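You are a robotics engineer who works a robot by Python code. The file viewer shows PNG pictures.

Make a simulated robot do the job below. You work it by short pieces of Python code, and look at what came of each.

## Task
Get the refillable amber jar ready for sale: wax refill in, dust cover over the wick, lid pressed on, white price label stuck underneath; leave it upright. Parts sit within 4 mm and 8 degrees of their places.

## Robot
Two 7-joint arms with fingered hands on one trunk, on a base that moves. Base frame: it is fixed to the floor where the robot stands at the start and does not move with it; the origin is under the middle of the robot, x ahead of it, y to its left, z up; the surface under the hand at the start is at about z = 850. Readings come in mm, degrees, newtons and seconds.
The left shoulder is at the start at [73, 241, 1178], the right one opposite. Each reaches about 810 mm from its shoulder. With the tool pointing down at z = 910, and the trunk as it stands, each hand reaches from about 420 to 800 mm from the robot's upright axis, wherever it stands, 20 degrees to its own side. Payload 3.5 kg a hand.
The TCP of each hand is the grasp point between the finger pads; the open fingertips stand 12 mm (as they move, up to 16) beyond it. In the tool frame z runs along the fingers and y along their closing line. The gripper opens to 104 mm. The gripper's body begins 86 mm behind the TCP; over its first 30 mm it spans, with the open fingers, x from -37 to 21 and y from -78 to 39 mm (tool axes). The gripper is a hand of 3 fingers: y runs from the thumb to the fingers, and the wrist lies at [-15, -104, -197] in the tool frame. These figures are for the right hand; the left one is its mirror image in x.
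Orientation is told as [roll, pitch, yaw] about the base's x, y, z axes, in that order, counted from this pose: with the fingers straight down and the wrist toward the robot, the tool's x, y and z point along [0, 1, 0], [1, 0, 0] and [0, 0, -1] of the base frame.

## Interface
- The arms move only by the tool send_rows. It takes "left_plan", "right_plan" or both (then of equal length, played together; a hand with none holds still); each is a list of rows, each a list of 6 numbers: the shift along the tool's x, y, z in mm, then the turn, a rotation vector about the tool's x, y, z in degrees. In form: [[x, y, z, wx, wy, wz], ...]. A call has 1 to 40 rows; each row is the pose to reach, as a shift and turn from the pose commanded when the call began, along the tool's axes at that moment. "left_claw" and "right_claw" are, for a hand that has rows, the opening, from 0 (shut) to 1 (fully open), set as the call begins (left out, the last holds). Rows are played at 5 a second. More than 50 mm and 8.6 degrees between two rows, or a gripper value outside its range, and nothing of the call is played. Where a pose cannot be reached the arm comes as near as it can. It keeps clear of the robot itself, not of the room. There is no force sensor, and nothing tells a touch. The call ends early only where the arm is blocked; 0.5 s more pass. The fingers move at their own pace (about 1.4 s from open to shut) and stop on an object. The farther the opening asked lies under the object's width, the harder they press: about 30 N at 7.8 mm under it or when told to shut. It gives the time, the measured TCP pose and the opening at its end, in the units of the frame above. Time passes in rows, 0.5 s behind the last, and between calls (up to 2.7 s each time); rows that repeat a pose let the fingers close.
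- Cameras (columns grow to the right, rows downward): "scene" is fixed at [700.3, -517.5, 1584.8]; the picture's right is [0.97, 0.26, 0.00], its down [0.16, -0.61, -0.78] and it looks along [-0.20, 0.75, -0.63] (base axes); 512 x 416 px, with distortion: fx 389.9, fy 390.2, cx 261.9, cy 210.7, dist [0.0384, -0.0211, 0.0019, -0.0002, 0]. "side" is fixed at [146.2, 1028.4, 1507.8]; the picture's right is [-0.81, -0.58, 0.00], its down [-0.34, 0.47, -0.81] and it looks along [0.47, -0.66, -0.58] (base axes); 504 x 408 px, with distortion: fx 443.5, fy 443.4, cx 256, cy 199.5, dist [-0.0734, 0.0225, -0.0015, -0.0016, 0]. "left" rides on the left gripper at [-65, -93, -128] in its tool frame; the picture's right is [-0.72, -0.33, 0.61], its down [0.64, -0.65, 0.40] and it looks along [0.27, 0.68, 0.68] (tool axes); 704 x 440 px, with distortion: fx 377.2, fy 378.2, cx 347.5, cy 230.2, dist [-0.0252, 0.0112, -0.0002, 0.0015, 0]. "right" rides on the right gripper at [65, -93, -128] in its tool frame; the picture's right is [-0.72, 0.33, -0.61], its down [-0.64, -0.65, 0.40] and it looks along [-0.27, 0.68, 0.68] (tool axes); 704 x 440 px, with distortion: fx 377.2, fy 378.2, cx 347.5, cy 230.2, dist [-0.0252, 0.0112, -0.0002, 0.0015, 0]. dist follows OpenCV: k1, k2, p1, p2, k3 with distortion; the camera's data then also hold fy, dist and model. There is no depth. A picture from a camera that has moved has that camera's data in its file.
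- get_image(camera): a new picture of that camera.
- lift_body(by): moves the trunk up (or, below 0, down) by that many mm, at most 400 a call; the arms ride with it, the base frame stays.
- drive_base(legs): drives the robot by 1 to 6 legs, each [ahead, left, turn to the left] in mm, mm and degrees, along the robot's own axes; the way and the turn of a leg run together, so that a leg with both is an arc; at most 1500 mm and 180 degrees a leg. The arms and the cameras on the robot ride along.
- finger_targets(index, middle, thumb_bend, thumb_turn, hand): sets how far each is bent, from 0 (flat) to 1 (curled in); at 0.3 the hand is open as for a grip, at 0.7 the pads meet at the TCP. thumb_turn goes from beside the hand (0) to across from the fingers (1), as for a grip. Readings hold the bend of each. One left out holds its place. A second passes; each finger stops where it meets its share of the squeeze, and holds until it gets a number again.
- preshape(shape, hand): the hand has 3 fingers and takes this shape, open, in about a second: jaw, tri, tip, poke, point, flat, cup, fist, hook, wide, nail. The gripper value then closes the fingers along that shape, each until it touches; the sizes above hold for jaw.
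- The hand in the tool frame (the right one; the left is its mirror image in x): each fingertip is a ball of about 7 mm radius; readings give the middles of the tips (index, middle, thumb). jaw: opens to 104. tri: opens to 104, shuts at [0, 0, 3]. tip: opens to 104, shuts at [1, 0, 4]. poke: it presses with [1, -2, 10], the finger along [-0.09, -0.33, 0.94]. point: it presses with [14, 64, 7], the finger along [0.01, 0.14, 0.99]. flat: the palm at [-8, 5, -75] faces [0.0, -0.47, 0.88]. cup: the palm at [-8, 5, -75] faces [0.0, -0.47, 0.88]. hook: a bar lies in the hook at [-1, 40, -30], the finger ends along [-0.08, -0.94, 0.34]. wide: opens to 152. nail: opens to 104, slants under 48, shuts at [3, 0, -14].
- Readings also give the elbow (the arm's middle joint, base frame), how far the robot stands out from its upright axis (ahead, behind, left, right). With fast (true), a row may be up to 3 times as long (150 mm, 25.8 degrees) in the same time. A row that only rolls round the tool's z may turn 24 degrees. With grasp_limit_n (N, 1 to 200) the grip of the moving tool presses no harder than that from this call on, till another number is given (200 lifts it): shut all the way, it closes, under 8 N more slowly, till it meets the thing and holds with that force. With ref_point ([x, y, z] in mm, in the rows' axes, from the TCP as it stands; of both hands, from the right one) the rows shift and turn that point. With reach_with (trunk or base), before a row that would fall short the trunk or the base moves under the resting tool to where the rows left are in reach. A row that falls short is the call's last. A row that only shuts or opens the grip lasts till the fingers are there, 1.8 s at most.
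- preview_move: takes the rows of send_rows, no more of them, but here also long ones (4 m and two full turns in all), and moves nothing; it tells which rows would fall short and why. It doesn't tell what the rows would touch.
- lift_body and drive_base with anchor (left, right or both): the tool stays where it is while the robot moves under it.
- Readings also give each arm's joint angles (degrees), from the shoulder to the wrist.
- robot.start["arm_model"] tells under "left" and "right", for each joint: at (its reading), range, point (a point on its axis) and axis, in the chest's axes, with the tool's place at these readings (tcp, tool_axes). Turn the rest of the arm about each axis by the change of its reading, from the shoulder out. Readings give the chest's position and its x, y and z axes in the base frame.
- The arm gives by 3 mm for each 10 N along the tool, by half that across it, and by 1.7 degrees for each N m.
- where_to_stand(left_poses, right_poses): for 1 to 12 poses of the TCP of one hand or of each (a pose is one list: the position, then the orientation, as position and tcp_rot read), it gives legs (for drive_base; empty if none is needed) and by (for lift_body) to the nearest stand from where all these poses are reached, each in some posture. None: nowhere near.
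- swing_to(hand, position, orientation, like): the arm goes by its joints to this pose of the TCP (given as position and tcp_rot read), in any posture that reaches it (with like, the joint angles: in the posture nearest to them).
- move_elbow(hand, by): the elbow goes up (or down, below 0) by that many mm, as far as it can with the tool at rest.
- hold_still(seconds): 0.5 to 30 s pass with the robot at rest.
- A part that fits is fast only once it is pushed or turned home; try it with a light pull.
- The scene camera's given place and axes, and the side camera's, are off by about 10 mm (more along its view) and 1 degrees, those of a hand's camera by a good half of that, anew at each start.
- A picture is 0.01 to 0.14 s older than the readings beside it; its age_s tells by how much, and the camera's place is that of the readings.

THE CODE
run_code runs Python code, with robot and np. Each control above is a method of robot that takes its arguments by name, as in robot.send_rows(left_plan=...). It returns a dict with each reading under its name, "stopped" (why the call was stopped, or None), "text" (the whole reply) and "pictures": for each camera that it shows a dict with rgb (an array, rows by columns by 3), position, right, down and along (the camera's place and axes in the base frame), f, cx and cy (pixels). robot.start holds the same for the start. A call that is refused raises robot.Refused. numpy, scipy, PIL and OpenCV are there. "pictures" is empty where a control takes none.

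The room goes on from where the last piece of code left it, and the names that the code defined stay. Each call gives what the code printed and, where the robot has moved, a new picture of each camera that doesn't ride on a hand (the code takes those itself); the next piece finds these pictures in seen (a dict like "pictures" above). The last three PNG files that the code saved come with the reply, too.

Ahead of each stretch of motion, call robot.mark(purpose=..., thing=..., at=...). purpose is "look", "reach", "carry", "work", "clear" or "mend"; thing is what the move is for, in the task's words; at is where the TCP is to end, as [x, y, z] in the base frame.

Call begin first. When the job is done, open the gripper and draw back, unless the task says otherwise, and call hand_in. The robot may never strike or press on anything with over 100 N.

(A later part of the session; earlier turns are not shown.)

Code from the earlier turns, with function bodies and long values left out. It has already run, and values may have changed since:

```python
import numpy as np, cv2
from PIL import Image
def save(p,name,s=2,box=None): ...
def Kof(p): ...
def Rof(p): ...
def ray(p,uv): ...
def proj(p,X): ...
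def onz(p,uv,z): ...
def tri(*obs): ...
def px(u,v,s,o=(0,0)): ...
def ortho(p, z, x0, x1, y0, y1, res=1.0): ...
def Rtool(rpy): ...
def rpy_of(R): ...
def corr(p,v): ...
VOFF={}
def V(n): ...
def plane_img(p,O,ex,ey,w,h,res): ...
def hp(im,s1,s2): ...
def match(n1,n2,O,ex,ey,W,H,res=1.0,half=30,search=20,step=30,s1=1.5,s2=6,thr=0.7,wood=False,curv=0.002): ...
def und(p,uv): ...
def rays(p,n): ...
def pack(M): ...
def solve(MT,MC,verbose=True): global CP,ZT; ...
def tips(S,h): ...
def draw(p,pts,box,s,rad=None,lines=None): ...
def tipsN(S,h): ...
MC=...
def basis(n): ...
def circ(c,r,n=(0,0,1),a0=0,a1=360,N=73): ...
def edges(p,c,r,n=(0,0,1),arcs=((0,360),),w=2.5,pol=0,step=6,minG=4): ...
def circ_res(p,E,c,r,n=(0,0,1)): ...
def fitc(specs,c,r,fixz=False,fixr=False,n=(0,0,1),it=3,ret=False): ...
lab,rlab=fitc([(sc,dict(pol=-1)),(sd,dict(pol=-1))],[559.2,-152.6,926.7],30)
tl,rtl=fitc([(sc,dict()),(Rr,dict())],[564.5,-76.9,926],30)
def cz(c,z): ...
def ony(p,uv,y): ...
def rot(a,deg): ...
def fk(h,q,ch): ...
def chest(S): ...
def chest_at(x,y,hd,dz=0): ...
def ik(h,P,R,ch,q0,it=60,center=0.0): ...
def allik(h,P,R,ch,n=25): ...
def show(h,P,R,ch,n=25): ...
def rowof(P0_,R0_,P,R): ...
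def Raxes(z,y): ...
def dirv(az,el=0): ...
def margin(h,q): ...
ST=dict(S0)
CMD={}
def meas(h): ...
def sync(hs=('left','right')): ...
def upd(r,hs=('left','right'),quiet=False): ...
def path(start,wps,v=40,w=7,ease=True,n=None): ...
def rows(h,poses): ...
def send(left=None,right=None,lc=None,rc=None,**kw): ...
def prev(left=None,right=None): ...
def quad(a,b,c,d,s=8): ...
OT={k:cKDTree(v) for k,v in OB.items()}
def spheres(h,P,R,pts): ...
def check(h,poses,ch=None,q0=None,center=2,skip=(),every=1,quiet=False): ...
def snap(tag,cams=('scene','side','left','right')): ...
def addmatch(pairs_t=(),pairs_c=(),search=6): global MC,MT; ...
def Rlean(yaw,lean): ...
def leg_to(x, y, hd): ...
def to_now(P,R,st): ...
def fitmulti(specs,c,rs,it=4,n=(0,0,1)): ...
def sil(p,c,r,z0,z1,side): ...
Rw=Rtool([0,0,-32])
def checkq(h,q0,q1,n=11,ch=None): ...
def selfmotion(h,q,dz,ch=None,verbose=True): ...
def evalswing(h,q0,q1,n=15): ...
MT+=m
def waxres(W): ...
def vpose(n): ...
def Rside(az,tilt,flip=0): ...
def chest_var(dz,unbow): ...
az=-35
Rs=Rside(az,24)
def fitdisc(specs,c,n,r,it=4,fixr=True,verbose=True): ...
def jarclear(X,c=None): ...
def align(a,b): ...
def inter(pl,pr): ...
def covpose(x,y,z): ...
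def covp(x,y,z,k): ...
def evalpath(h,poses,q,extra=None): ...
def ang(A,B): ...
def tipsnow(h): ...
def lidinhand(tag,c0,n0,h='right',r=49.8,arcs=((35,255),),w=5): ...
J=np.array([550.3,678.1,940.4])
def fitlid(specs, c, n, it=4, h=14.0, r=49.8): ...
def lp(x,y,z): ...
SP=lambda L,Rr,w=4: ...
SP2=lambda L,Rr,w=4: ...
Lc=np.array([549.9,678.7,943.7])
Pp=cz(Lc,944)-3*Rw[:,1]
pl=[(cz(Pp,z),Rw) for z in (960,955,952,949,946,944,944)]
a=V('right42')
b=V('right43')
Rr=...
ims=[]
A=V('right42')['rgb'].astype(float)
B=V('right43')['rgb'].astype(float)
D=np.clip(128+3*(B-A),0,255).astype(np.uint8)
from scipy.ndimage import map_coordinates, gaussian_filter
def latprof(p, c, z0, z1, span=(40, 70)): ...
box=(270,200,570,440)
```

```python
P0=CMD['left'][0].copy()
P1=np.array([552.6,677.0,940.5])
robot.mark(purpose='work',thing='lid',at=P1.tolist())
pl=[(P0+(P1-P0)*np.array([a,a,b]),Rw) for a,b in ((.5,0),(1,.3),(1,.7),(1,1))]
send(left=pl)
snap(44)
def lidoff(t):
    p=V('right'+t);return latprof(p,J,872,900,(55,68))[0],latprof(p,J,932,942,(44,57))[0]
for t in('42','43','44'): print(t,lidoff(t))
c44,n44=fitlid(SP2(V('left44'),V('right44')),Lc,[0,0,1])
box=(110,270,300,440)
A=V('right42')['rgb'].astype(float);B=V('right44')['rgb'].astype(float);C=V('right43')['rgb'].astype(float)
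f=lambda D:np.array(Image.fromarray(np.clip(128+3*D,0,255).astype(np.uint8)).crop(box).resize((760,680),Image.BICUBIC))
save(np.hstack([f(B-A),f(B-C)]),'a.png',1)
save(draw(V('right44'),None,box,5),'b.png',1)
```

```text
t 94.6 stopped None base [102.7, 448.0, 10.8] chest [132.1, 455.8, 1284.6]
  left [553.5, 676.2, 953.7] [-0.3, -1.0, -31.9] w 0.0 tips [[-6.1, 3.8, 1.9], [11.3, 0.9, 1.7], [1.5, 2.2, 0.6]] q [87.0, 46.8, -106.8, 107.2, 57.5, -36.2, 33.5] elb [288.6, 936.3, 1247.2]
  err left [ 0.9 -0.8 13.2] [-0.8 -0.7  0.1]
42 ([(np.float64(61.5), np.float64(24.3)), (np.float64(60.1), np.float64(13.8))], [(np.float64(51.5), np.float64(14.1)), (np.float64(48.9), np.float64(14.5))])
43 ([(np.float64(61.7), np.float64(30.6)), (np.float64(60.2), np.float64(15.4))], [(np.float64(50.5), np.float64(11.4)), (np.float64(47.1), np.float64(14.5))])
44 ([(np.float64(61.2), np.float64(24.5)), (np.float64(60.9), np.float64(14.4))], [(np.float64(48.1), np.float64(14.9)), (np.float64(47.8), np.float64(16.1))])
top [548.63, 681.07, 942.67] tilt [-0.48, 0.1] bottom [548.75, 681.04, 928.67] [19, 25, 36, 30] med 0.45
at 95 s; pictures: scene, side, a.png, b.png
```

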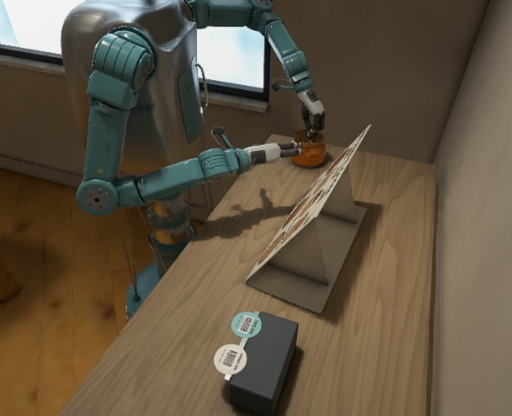

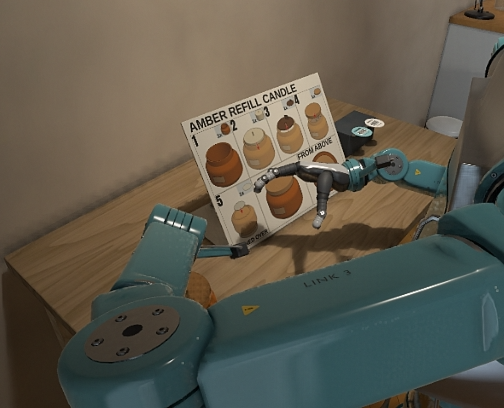

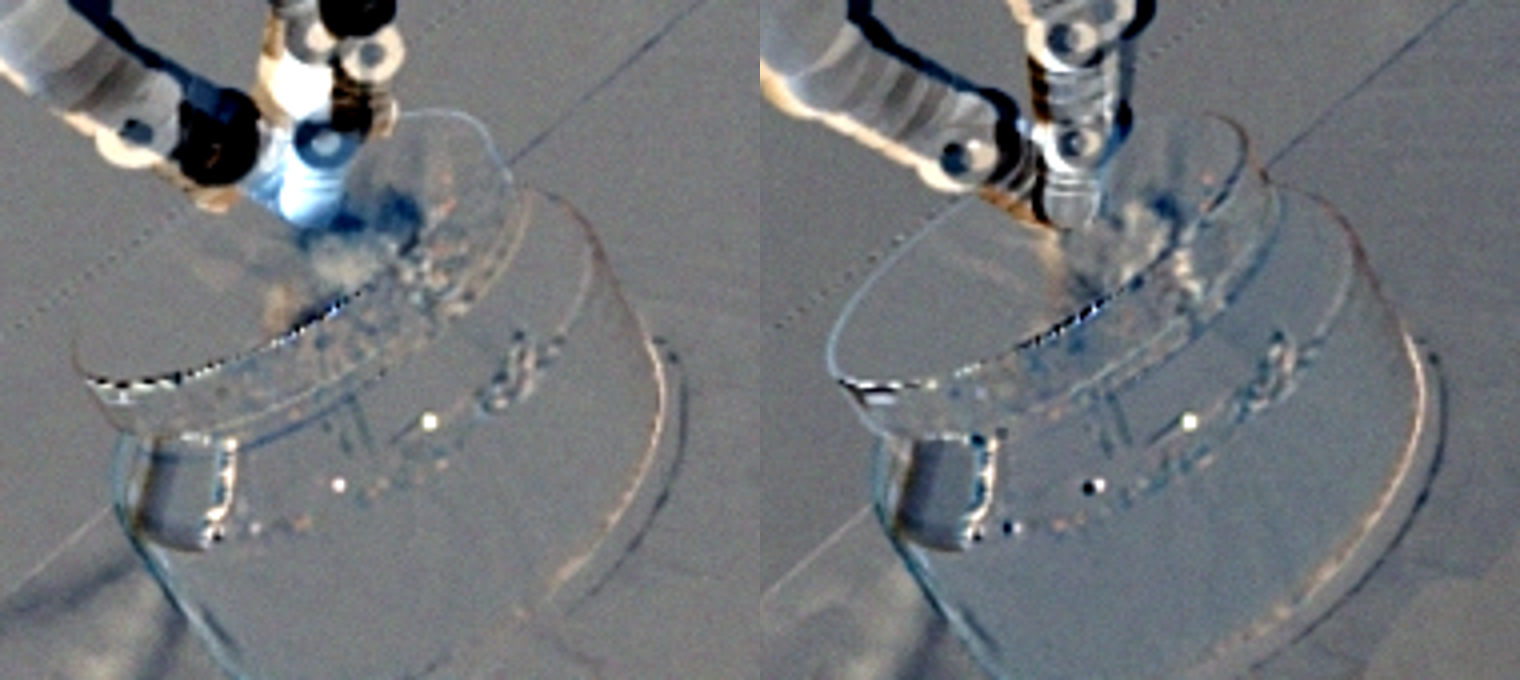

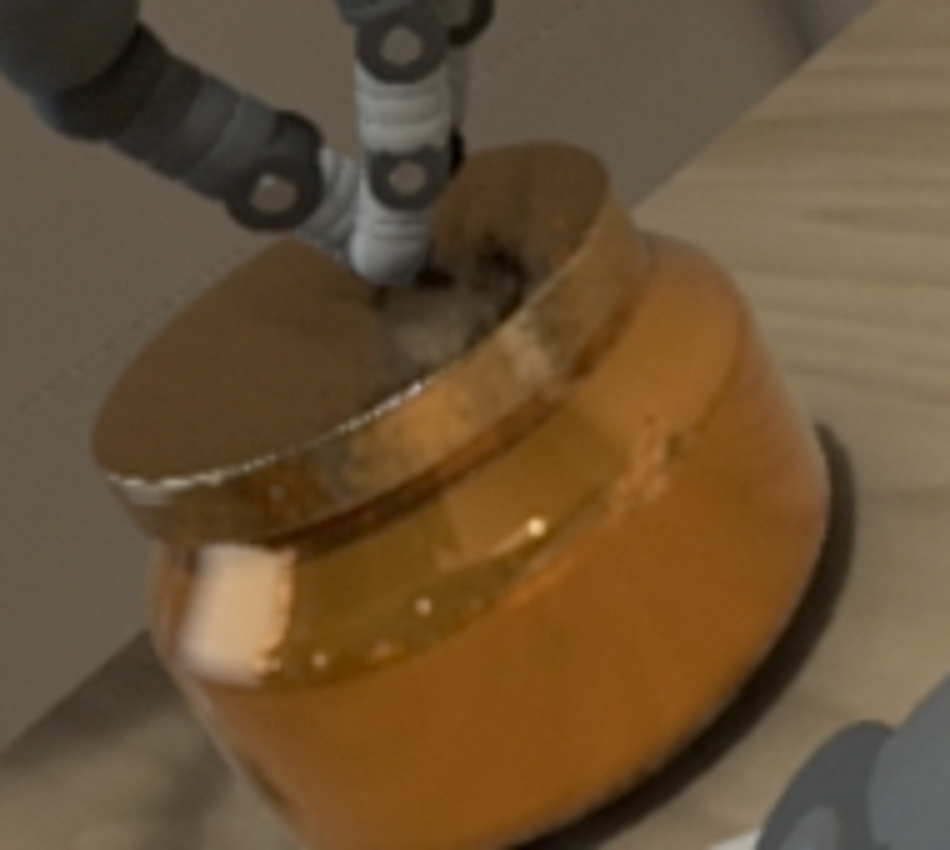

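```python
print(list(VOFF)[-12:])
print(list(pack(MT))[-12:]);print(list(pack(MC))[-12:])
import time;t0=time.time()
addmatch([('left42','left41'),('left44','left42'),('right42','right41'),('right44','right42'),('left44','right44')],[('right42','right41'),('right44','right42')])
solve(MT,MC,False);print(time.time()-t0)
for t in('42','44'):
    fitlid(SP2(V('left'+t),V('right'+t)),Lc,[0,0,1]);print(lidoff(t))
    p=V('left'+t);print('left view',latprof(p,J,872,900,(55,68)),latprof(p,J,942,944,(44,57))[0])
```

```text
['left12', 'right12', 'left15', 'right15', 'left16', 'right21', 'right26', 'left33', 'left37', 'right37', 'left40', 'right40']
[('right7', 'right21'), ('right21', 'right26'), ('side0', 'left33'), ('left8', 'left33'), ('side0', 'left37'), ('left8', 'left37'), ('left12', 'left37'), ('left8', 'right37'), ('side0', 'right37'), ('left12', 'left40'), ('side0', 'left40'), ('right37', 'right40')]
[('left1', 'right1'), ('side0', 'left6'), ('left6', 'right6'), ('left6', 'left7'), ('left0', 'left6'), ('right1', 'left6'), ('left6', 'right7'), ('left6', 'left8'), ('left6', 'left33'), ('side0', 'left33'), ('left6', 'right37'), ('left33', 'right37')]
card right42 right41 56 [-0. -0.  0.]
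card right44 right42 57 [0.7 1.7 0.5]
table left42 left41 170 [0. 0. 0.]
table left44 left42 84 [ 4.3 -2.4  0. ]
table right42 right41 137 [-0. -0.  0.]
table right44 right42 107 [0.2 1.7 0. ]
table left44 right44 0 
126.72261595726013
top [549.62, 678.16, 943.87] tilt [0.4, 0.0] bottom [549.52, 678.16, 929.87] [20, 25, 40, 33] med 0.32
([(np.float64(61.3), np.float64(24.3)), (np.float64(60.4), np.float64(13.7))], [(np.float64(51.3), np.float64(14.1)), (np.float64(49.1), np.float64(14.9))])
left view ([(np.float64(57.9), np.float64(70.9)), (np.float64(55.3), np.float64(15.4))], array([-0.,  1.,  0.])) [(np.float64(49.9), np.float64(101.7)), (np.float64(49.7), np.float64(44.3))]
top [548.75, 679.28, 943.42] tilt [0.55, -0.36] bottom [548.62, 679.37, 929.43] [17, 25, 37, 33] med 0.36
([(np.float64(61.1), np.float64(24.3)), (np.float64(60.5), np.float64(14.0))], [(np.float64(48.0), np.float64(14.6)), (np.float64(47.5), np.float64(15.5))])
left view ([(np.float64(55.0), np.float64(0.0)), (np.float64(63.3), np.float64(11.9))], array([-0.1,  1. ,  0. ])) [(np.float64(56.2), np.float64(708.9)), (np.float64(48.5), np.float64(37.2))]
at 95 s; pictures: none, as the robot has not moved
```

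```python
Lc=np.array([548.8,679.3,943.4])
Ra=Rside(az,75)
A=cz(Lc,937)
pl=path((cz(CMD['left'][0],968),Rw),[(cz(Lc,974),rot([0,0,1],40)@Rw),(cz(Lc,962),Ra),(A,Ra)],v=14,w=8)
print(len(pl));q=check('left',pl,every=2)
G=cz(J,890)+6.5*dirv(az)-7.5*Rs[:,1]
pl2=path((A,Ra),[(G-42*Rside(az,50)[:,2]+5*Rs[:,1],Rside(az,50)),(G-28*Rs[:,2]+2*Rs[:,1],Rs),(G,Rs)],v=16,w=7.5)
print(len(pl2));q=check('left',pl2,q0=q,every=1)
print(list(OT))
prev(left=pl)
```

```text
15
0 [552. 677. 969.] e0 [  87   47 -104  110   56  -42   39] m34 elb [ 286.  937. 1249.] (32, 'fing', 'jar')
2 [550. 678. 972.] e0 [ 82  47 -98 114  44 -55  59] m30 elb [ 287.  934. 1232.] (35, 'fing', 'jar')
4 [549. 679. 974.] e0 [ 78  44 -94 116  37 -69  75] m28 elb [ 296.  923. 1217.] (37, 'fing', 'jar')
6 [549. 679. 974.] e0 [ 75  40 -91 116  34 -81  89] m28 elb [ 307.  909. 1203.] (37, 'fing', 'jar')
8 [549. 679. 972.] e0 [ 72  38 -88 116  31 -90 103] m25 elb [ 310.  899. 1187.] (36, 'fing', 'jar')
10 [549. 679. 969.] e0 [ 68  35 -85 116  28 -97 116] m18 elb [ 311.  888. 1169.] (32, 'fing', 'jar')
12 [549. 679. 954.] e0 [ 63  34 -83 114  24 -99 124] m16 elb [ 307.  880. 1150.] (15, 'fing', 'jar')
14 [549. 679. 937.] e0 [ 61  33 -83 112  21 -98 124] m17 elb [ 302.  877. 1139.] (-1, 'fing', 'jar')
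10
0 [545. 681. 935.] e0 [ 58  36 -82 115  17 -95 126] m20 elb [ 288.  887. 1133.] (-3, 'fing', 'jar')
1 [538. 685. 931.] e0 [ 53  40 -82 119  10 -89 131] m25 elb [ 262.  902. 1125.] (-10, 'fing', 'jar')
2 [534. 687. 926.] e0 [ 48  44 -80 121   2 -83 136] m23 elb [ 235.  913. 1116.] (-16, 'fing', 'jar')
3 [532. 688. 921.] e0 [ 42  46 -79 121  -8 -76 142] m23 elb [ 211.  918. 1106.] (-15, 'fing', 'jar')
4 [532. 688. 917.] e0 [ 36  48 -76 120 -17 -69 148] m24 elb [ 190.  919. 1096.] (-13, 'fing', 'jar')
5 [532. 687. 912.] e0 [ 29  48 -73 117 -28 -62 156] m16 elb [ 169.  916. 1085.] (-17, 'fing', 'jar')
6 [532. 686. 907.] e0 [ 23  46 -69 112 -40 -56 166] m6 elb [ 151.  908. 1071.] (-10, 'fing', 'jar')
7 [537. 680. 896.] e0 [ 20  43 -67 108 -45 -53 169] m3 elb [ 145.  894. 1058.] (-11, 'fing', 'jar')
8 [547. 671. 892.] e0 [ 19  40 -64 106 -45 -51 167] m5 elb [ 148.  881. 1047.] (-7, 'fing', 'jar')
9 [551. 668. 890.] e0 [ 18  38 -62 105 -45 -50 166] m6 elb [ 146.  874. 1041.] (-12, 'palm', 'jar')
['card', 'disp', 'table', 'wall', 'lwall', 'jar']
every row is in reach
left fingertips at the last pose, as now bent (base frame): [[554.0, 678.0, 939.0], [540.0, 686.0, 934.0], [547.0, 682.0, 937.0]]
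at 95 s; pictures: scene, side
```

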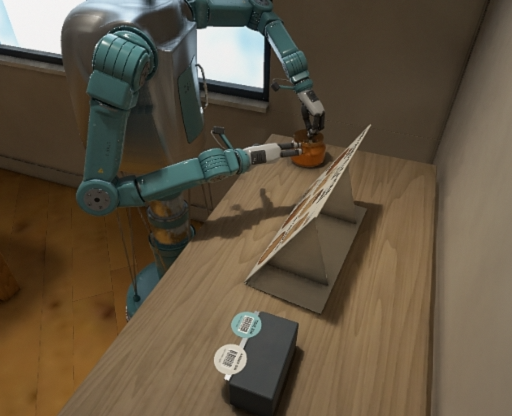

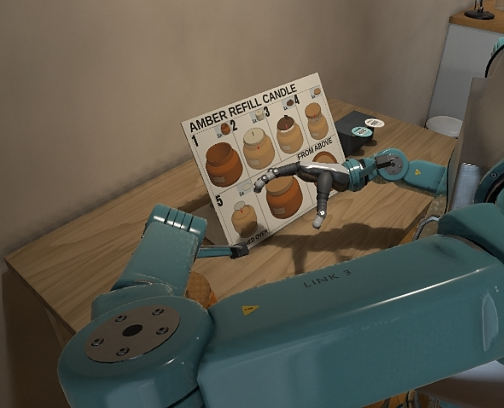

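```python
robot.mark(purpose='reach',thing='lid (light pull to test that it is fast)',at=A.tolist())
P1=CMD['left'][0]
send(left=[(cz(P1,953),Rw),(cz(P1,967),Rw)])
pl=path(CMD['left'],[(cz(Lc,974),rot([0,0,1],40)@Rw),(cz(Lc,964),Ra),(A,Ra)],v=16,w=8.2)
print(len(pl))
send(left=pl,lc=0.80)
snap(45)
print(tipsnow('left'))
c45,n45=fitlid([(V('right45'),0,dict(arcs=((-10,150),),w=4,step=4)),(V('right45'),14,dict(arcs=((170,330),),w=4,step=4)),(V('left45'),0,dict(arcs=((0,360),),w=4,step=4))],Lc,[0,0,1])
T=tips(ST,'left');print(T)
save(draw(V('right45'),T,(60,200,360,440),4,rad=7,lines=[circ(Lc,49.8)]),'a.png',1)
save(draw(V('left45'),T,(0,0,704,440),2,rad=7,lines=[circ(Lc,49.8)]),'b.png',1)
```

```text
t 95.4 stopped None base [102.7, 448.0, 10.8] chest [134.5, 456.8, 1283.2]
  left [551.5, 678.5, 969.3] [-0.2, -0.1, -32.0] w 0.0 tips [[-5.9, 4.8, 3.0], [11.3, 0.9, 1.7], [0.4, 2.5, 0.4]] q [91.0, 47.4, -108.2, 109.2, 60.4, -37.9, 33.4] elb [291.3, 937.5, 1260.5]
  err left [-1.1  1.5  2.3] [-0.2  0.  -0. ]
14
t 98.6 stopped None base [102.7, 448.0, 10.8] chest [134.2, 456.5, 1283.8]
  left [547.3, 679.5, 938.0] [-15.1, 0.0, 54.9] w 121.8 tips [[-7.1, 66.3, -1.3], [11.0, 68.1, -0.2], [-0.3, -68.0, -3.5]] q [71.0, 33.8, -94.6, 113.7, 27.5, -94.8, 132.5] elb [320.6, 882.1, 1172.8]
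  err left [-1.5  0.2  1. ] [-0.1 -0.1 -0.1]
[[ -5.2  66.   -3.8]
 [ 11.9  66.7  -3.2]
 [  0.4 -68.7  -5.3]]
top [549.54, 678.86, 942.22] tilt [0.04, 0.2] bottom [549.53, 678.81, 928.22] [37, 33, 61] med 0.42
[[590.8 730.  941.1]
 [577.7 741.4 935.3]
 [507.7 624.2 941.5]]
at 99 s; pictures: scene, side, a.png, b.png
```

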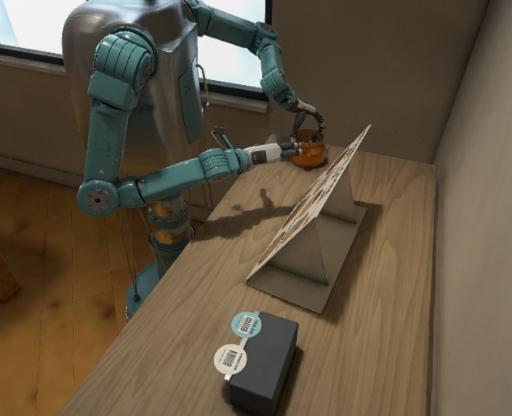

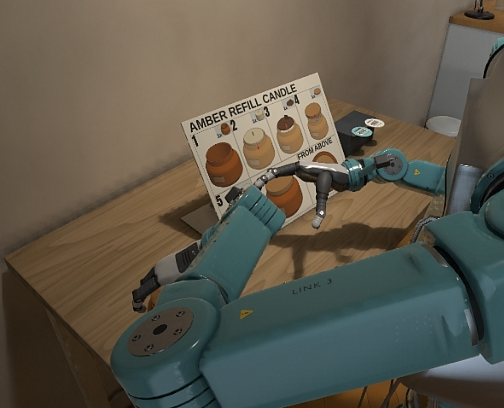

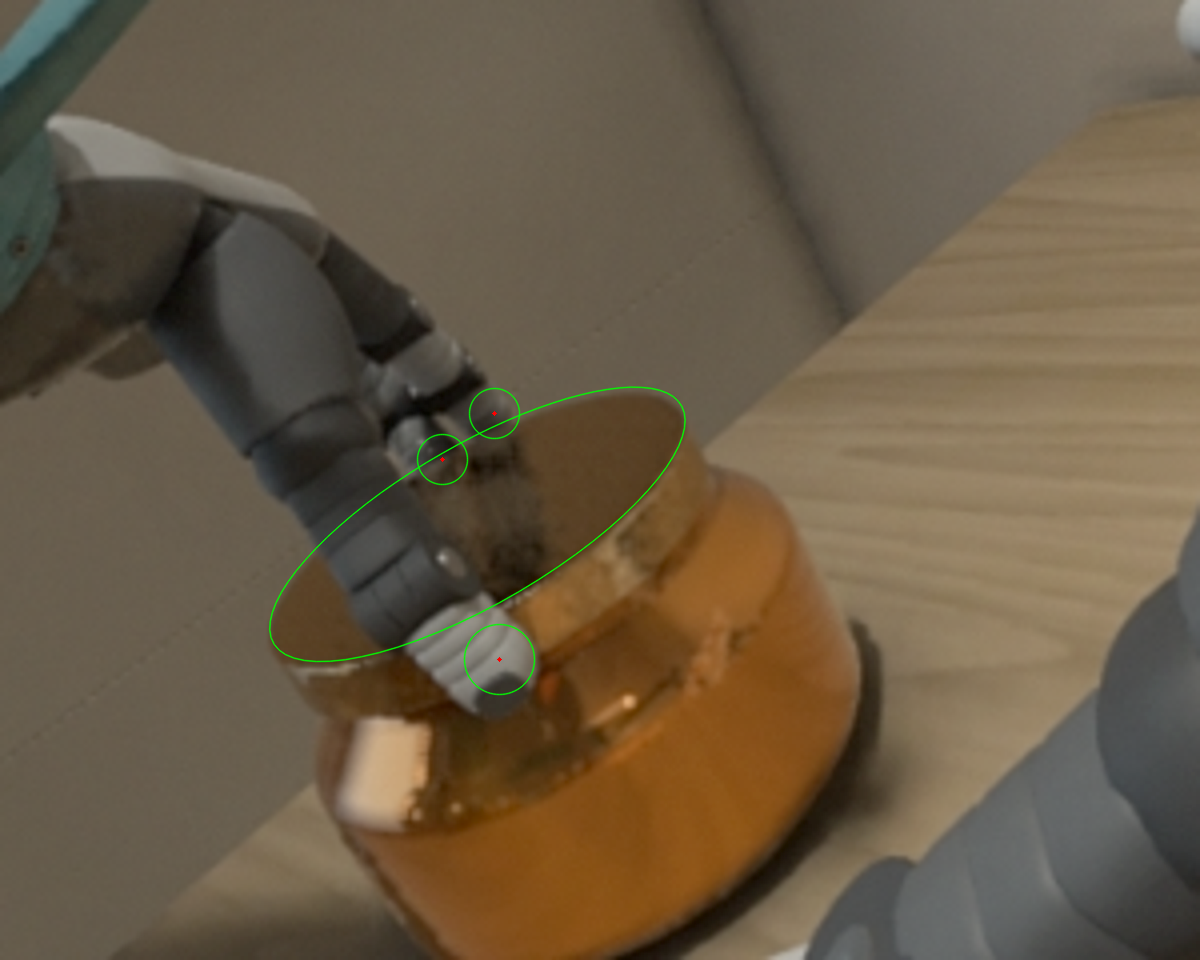

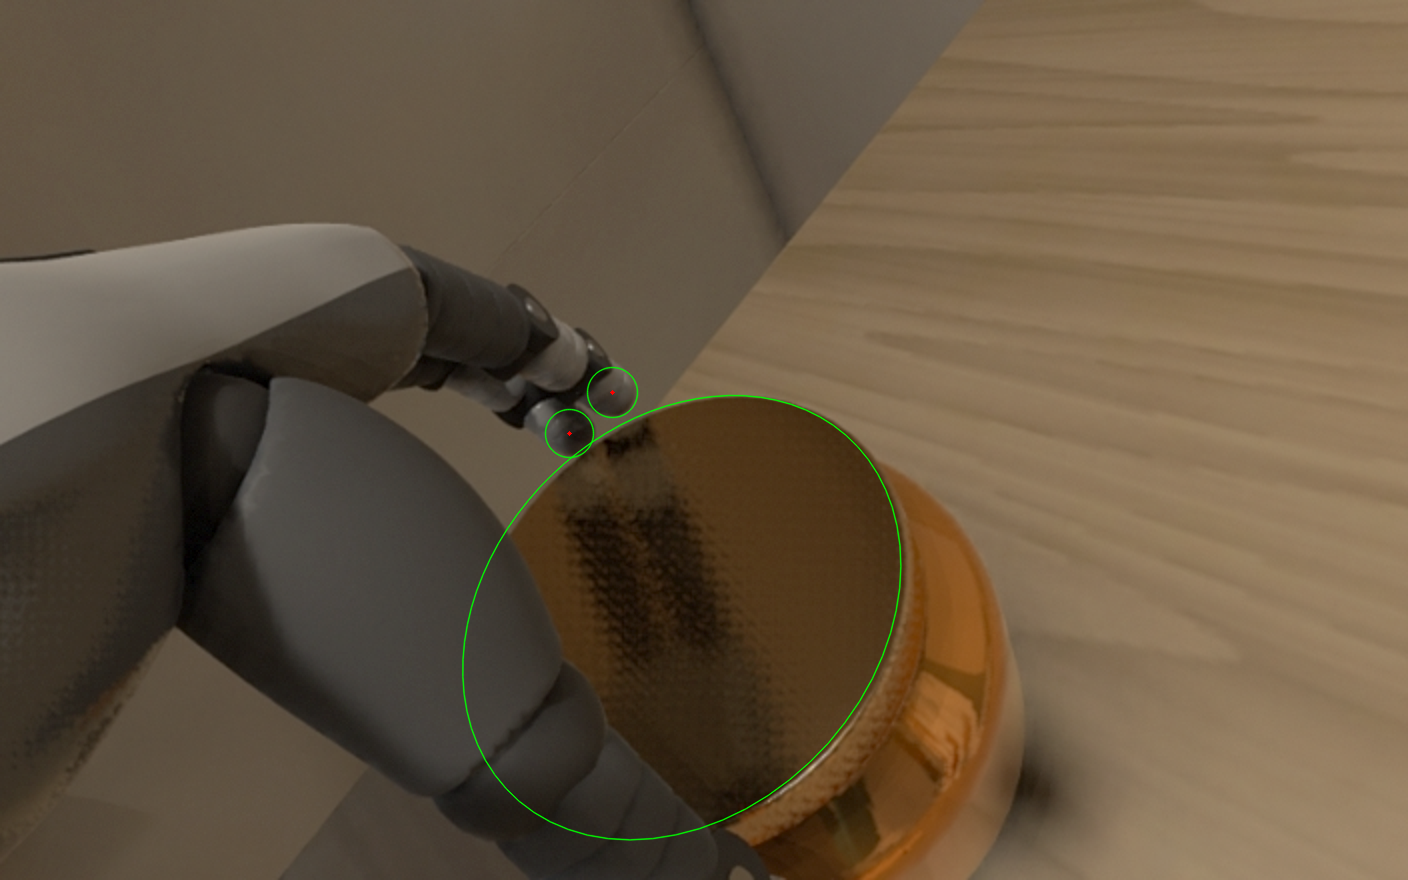

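```python
A=np.array([549.8,678.9,936.5])
robot.mark(purpose='work',thing='lid (light pull to test that it is fast)',at=(A+[0,0,7]).tolist())
send(left=[(A,Ra)]*4,lc=0.56,grasp_limit_n=8)
snap(46,('left','right'))
print(tipsnow('left'))
send(left=[(A+[0,0,z],Ra) for z in (3,7)])
snap(47)
box=(90,250,320,440)
save(np.hstack([draw(V('right46'),None,box,3.3),draw(V('right47'),None,box,3.3)]),'a.png',1)
A_=V('right46')['rgb'].astype(float);B_=V('right47')['rgb'].astype(float)
save(np.clip(128+3*(B_-A_),0,255).astype(np.uint8),'b.png',4,box)
save(np.hstack([draw(V('left46'),None,(230,150,580,440),2),draw(V('left47'),None,(230,150,580,440),2)]),'c.png',1)
```

```text
t 99.9 stopped None base [102.7, 448.0, 10.8] chest [134.1, 456.7, 1283.8]
  left [548.5, 680.7, 939.6] [-15.1, 0.0, 55.0] w 93.1 tips [[-5.6, 55.0, 4.3], [11.1, 53.6, 4.0], [0.1, -59.2, 2.2]] q [71.1, 33.8, -94.4, 113.3, 27.6, -94.7, 132.3] elb [323.4, 883.9, 1173.6]
  err left [-1.3  1.8  3.1] [-0.1 -0.1  0. ]
[[ -5.7  54.4   2.1]
 [ 11.6  52.4   1.6]
 [  0.3 -60.   -0.6]]
t 100.6 stopped None base [102.7, 447.9, 10.8] chest [134.5, 456.5, 1283.7]
  left [547.4, 679.8, 943.0] [-15.0, 0.2, 54.9] w 92.6 tips [[-6.5, 54.2, 3.3], [11.1, 53.6, 4.0], [0.1, -59.2, 2.2]] q [71.3, 33.9, -94.0, 114.0, 28.2, -95.2, 132.1] elb [321.2, 884.6, 1175.9]
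  err left [-2.4  0.9 -0.5] [-0.2  0.1 -0.1]
at 101 s; pictures: scene, side, a.png, b.png, c.png
```

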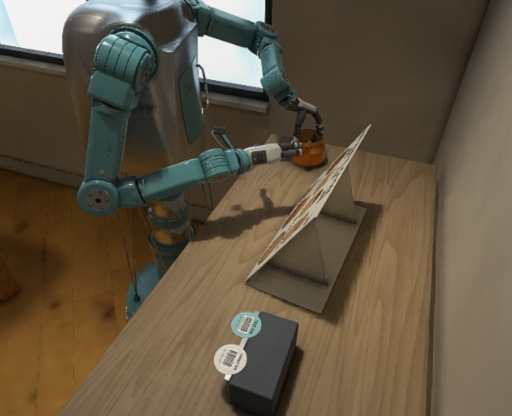

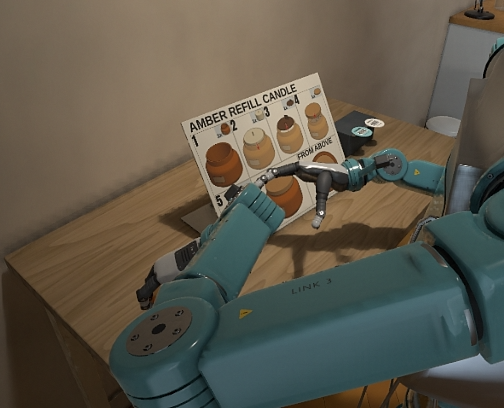

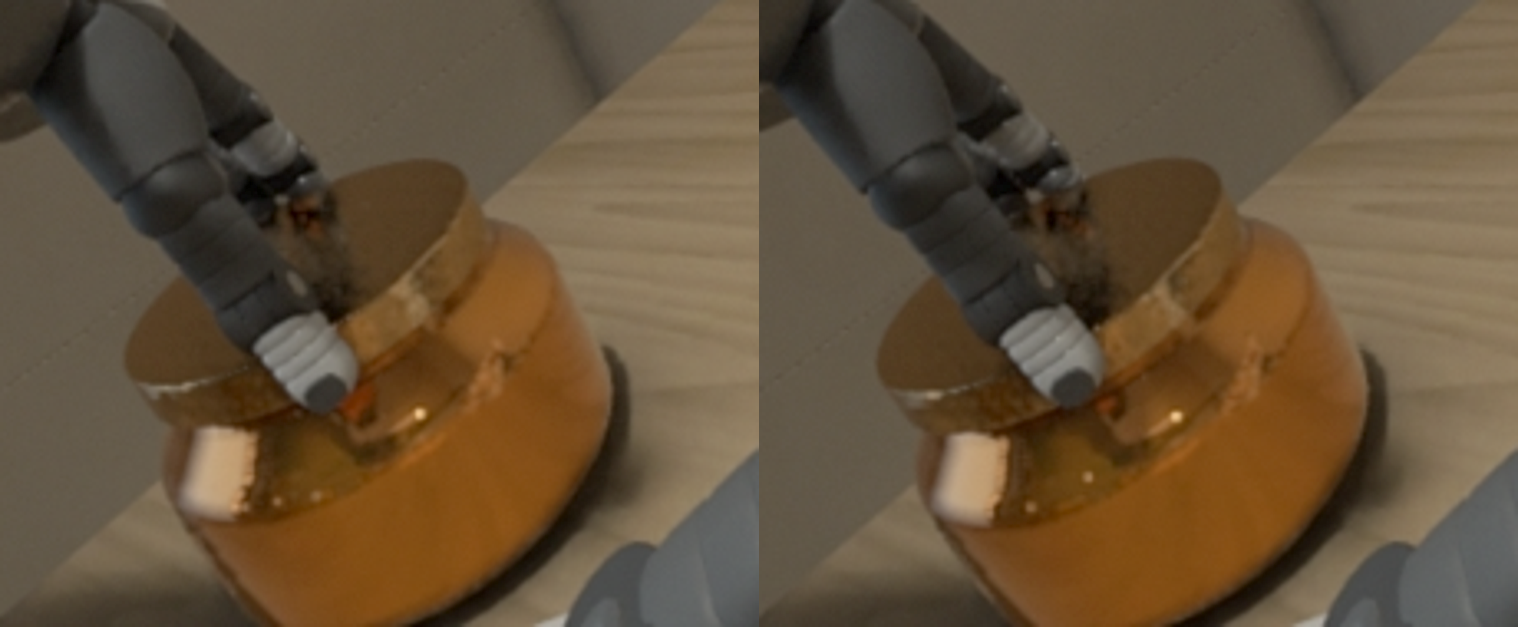

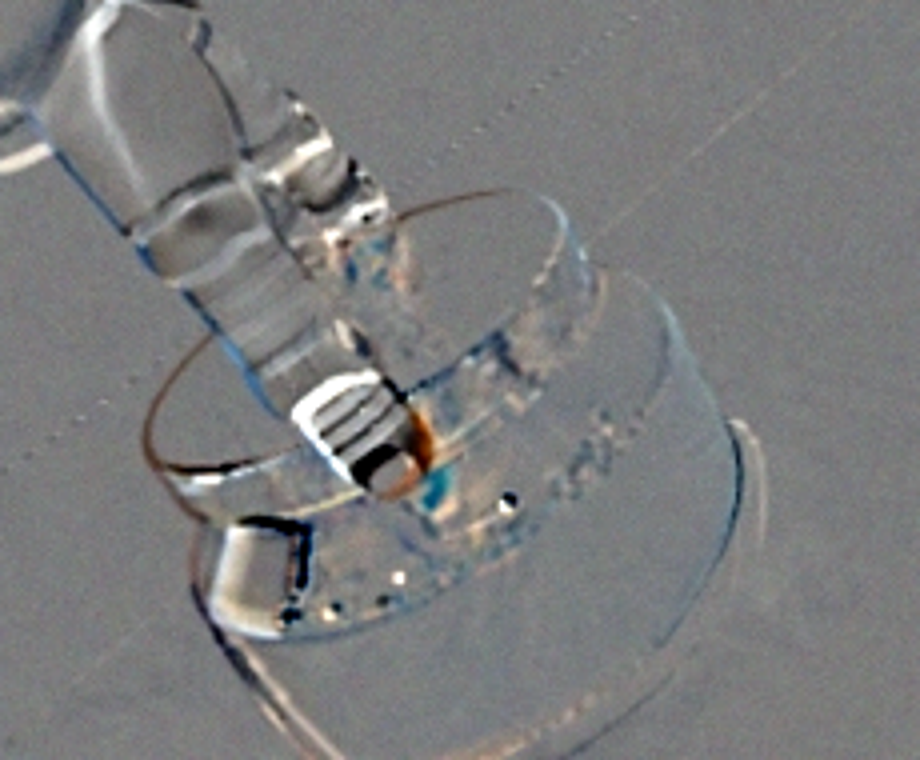

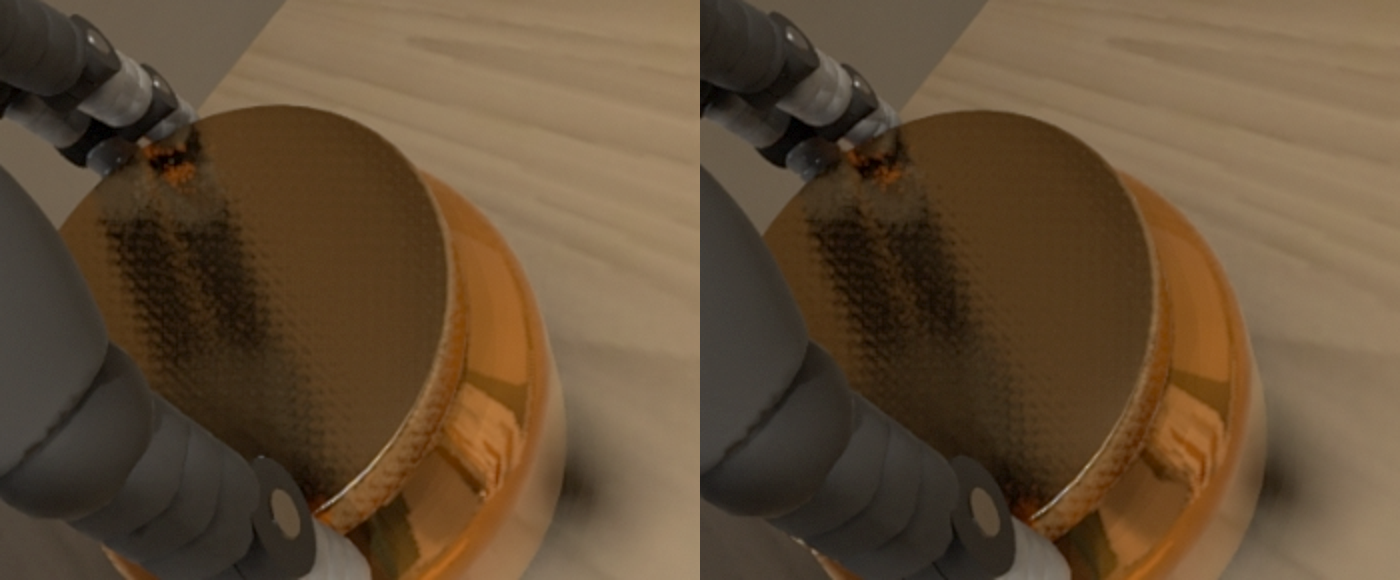

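```python
robot.mark(purpose='work',thing='lid (light pull to test that it is fast)',at=(A+[0,0,13]).tolist())
send(left=[(A+[0,0,z],Ra) for z in (10,13)])
snap(48)
box=(90,250,320,440)
save(np.hstack([draw(V('right46'),None,box,3.3),draw(V('right48'),None,box,3.3)]),'a.png',1)
A_=V('right46')['rgb'].astype(float);B_=V('right48')['rgb'].astype(float)
save(np.clip(128+3*(B_-A_),0,255).astype(np.uint8),'b.png',4,box)
save(np.hstack([draw(V('left46'),None,(230,150,580,440),2),draw(V('left48'),None,(230,150,580,440),2)]),'c.png',1)
```

```text
t 101.5 stopped None base [102.7, 448.0, 10.8] chest [133.9, 456.5, 1283.9]
  left [549.0, 681.0, 952.7] [-15.4, -0.1, 54.7] w 89.3 tips [[-6.3, 44.7, 4.7], [11.0, 51.4, 3.6], [-1.4, -53.2, 3.4]] q [72.1, 34.2, -93.2, 114.9, 28.9, -96.1, 131.7] elb [321.4, 885.4, 1179.6]
  err left [-0.8  2.1  3.2] [-0.1 -0.4 -0.3]
at 101 s; pictures: scene, side, a.png, b.png, c.png
```

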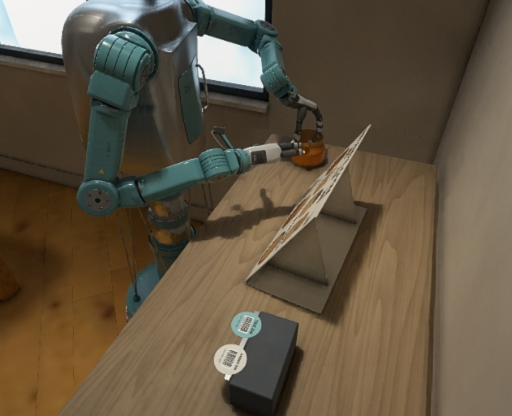

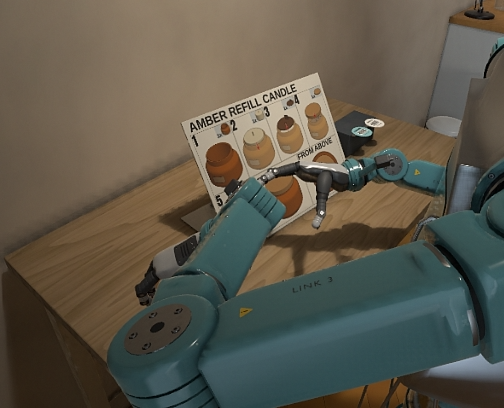

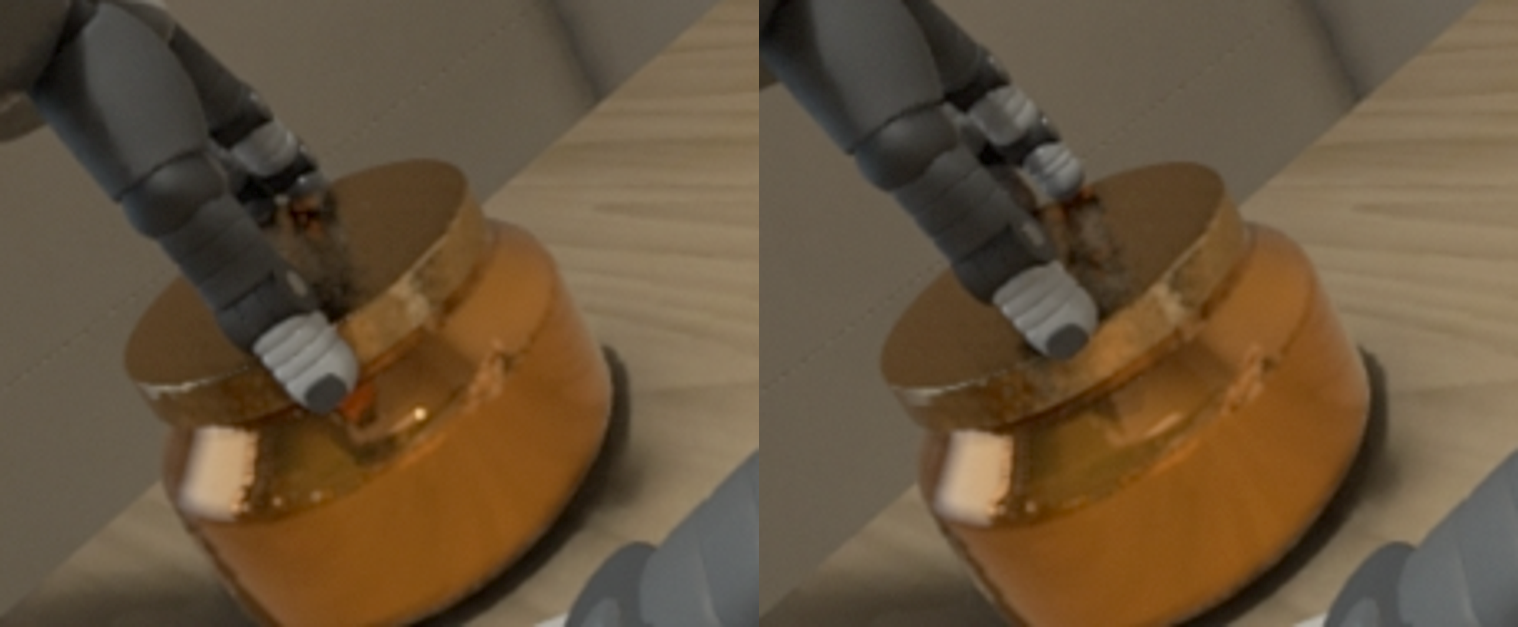

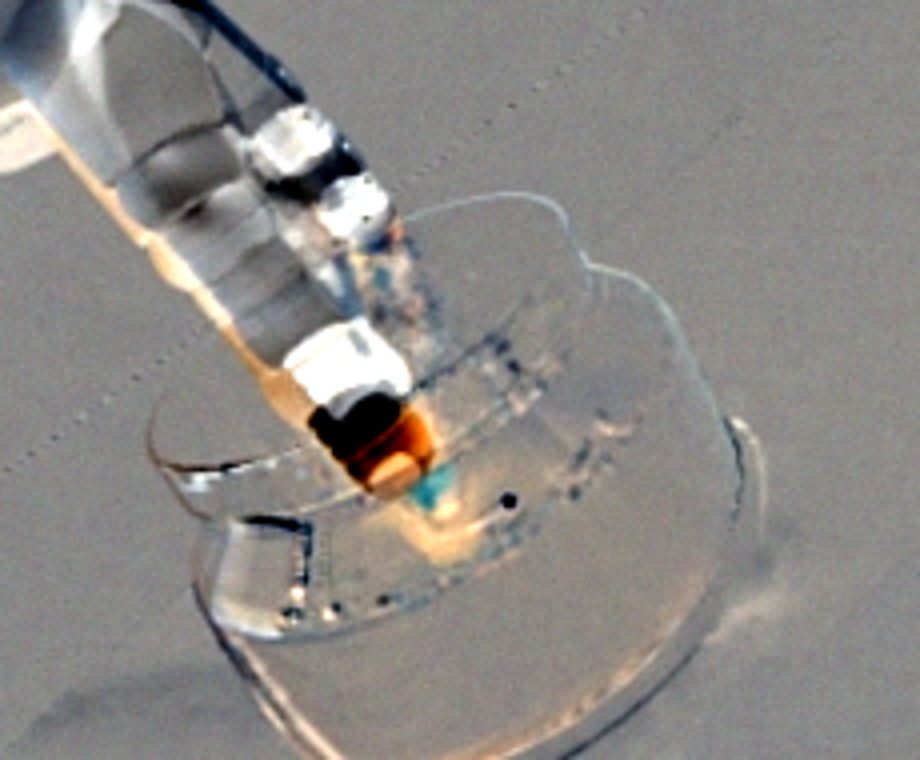

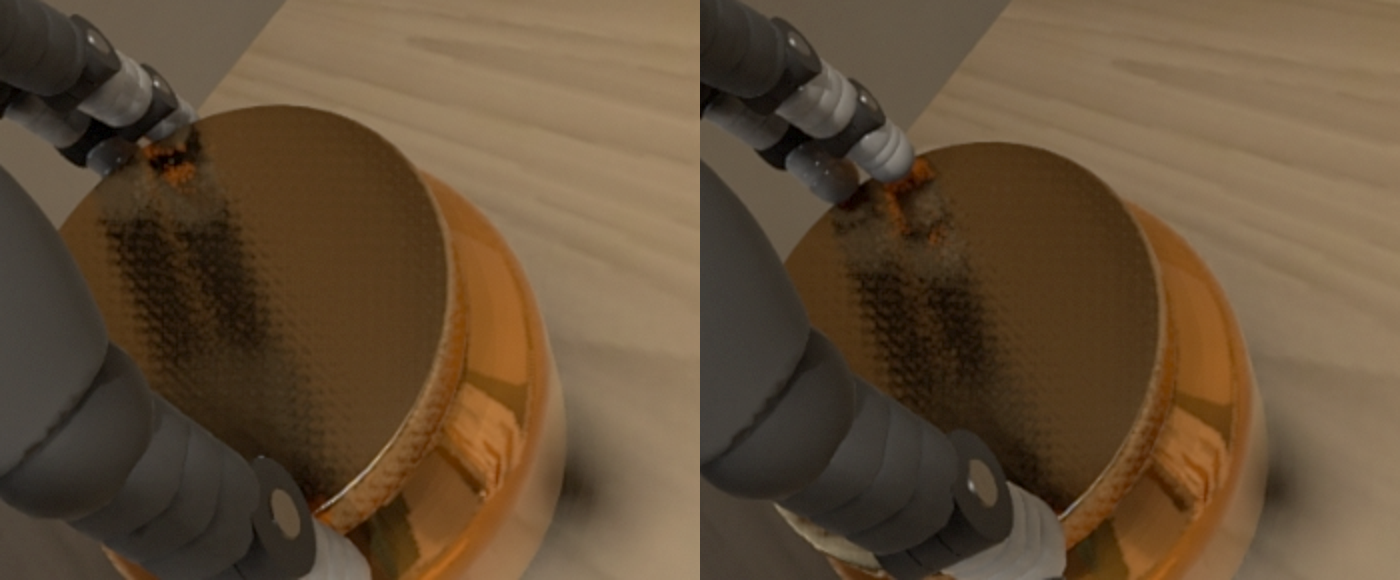

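```python
ch=chest(ST)
print(lab,tl)
labc=np.array([558.8,-151.8,926])
rng=np.random.default_rng(0)
lo=np.array([-66,-23,-147,2,-164,-115,-172]);hi=np.array([170,147,147,144,164,115,172])
def sols(h,P,R,ch,N=25):
    out=[]
    for k in range(N):
        q0=lo+(hi-lo)*rng.uniform(.1,.9,7)
        q,e,pts=ik(h,P,R,ch,q0,60,center=1)
        if e<1 and not any(np.abs(q-o[0]).max()<25 for o in out): out.append((q,margin(h,q),pts[3]))
    return sorted(out,key=lambda o:-o[1])
for yaw in(-20,-32,-45):
    P=labc-22*dirv(yaw);R=Raxes(dirv(yaw),[0,0,-1])
    print(yaw)
    for q,m,el in sols('right',P,R,ch)[:5]: print('  ',np.round(q).astype(int),round(m),np.round(el))
```

```text
[ 558.8 -151.8  926.8] [564.8 -76.6 926.8]
-20
   [ 37  97 -99 101 -41 -37 -26] 43 [ 247.  -75. 1287.]
   [ 54   7 114 101   6 -85  85] 30 [ 425.  204. 1083.]
   [ 15   2  80 101  31 -71 127] 25 [265. 198. 988.]
   [  -5    9   62  101 -141   57  -33] 23 [177. 147. 990.]
   [ -36   34   38  101 -144   30   14] 20 [  96.   19. 1085.]
-32
   [ 10  95 -70 106 -19 -47 -36] 38 [ 265.  -72. 1281.]
   [ 41  94 -98 106 -19 -47 -39] 38 [ 255.  -73. 1275.]
   [ 73   9 128 106  -1 -72  72] 19 [ 475.  207. 1160.]
   [ 35  -6  93 106  14 -67 118] 17 [ 350.  255. 1022.]
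   [  81   96 -135  106  -18  -45  -45] 12 [ 239.  -76. 1266.]
-45
   [-19  89 -32 107  -2 -58 -47] 37 [ 269.  -69. 1255.]
   [ -26   36   24  107   -3  -55 -117] 37 [ 137.   22. 1066.]
   [ 32  90 -84 107  -2 -59 -46] 37 [ 272.  -69. 1257.]
   [-36  56  14 107  -4 -57 -89] 30 [ 163.  -41. 1140.]
   [ 80   5 132 107   4 -56  72] 15 [ 487.  231. 1192.]
at 101 s; pictures: none, as the robot has not moved
```

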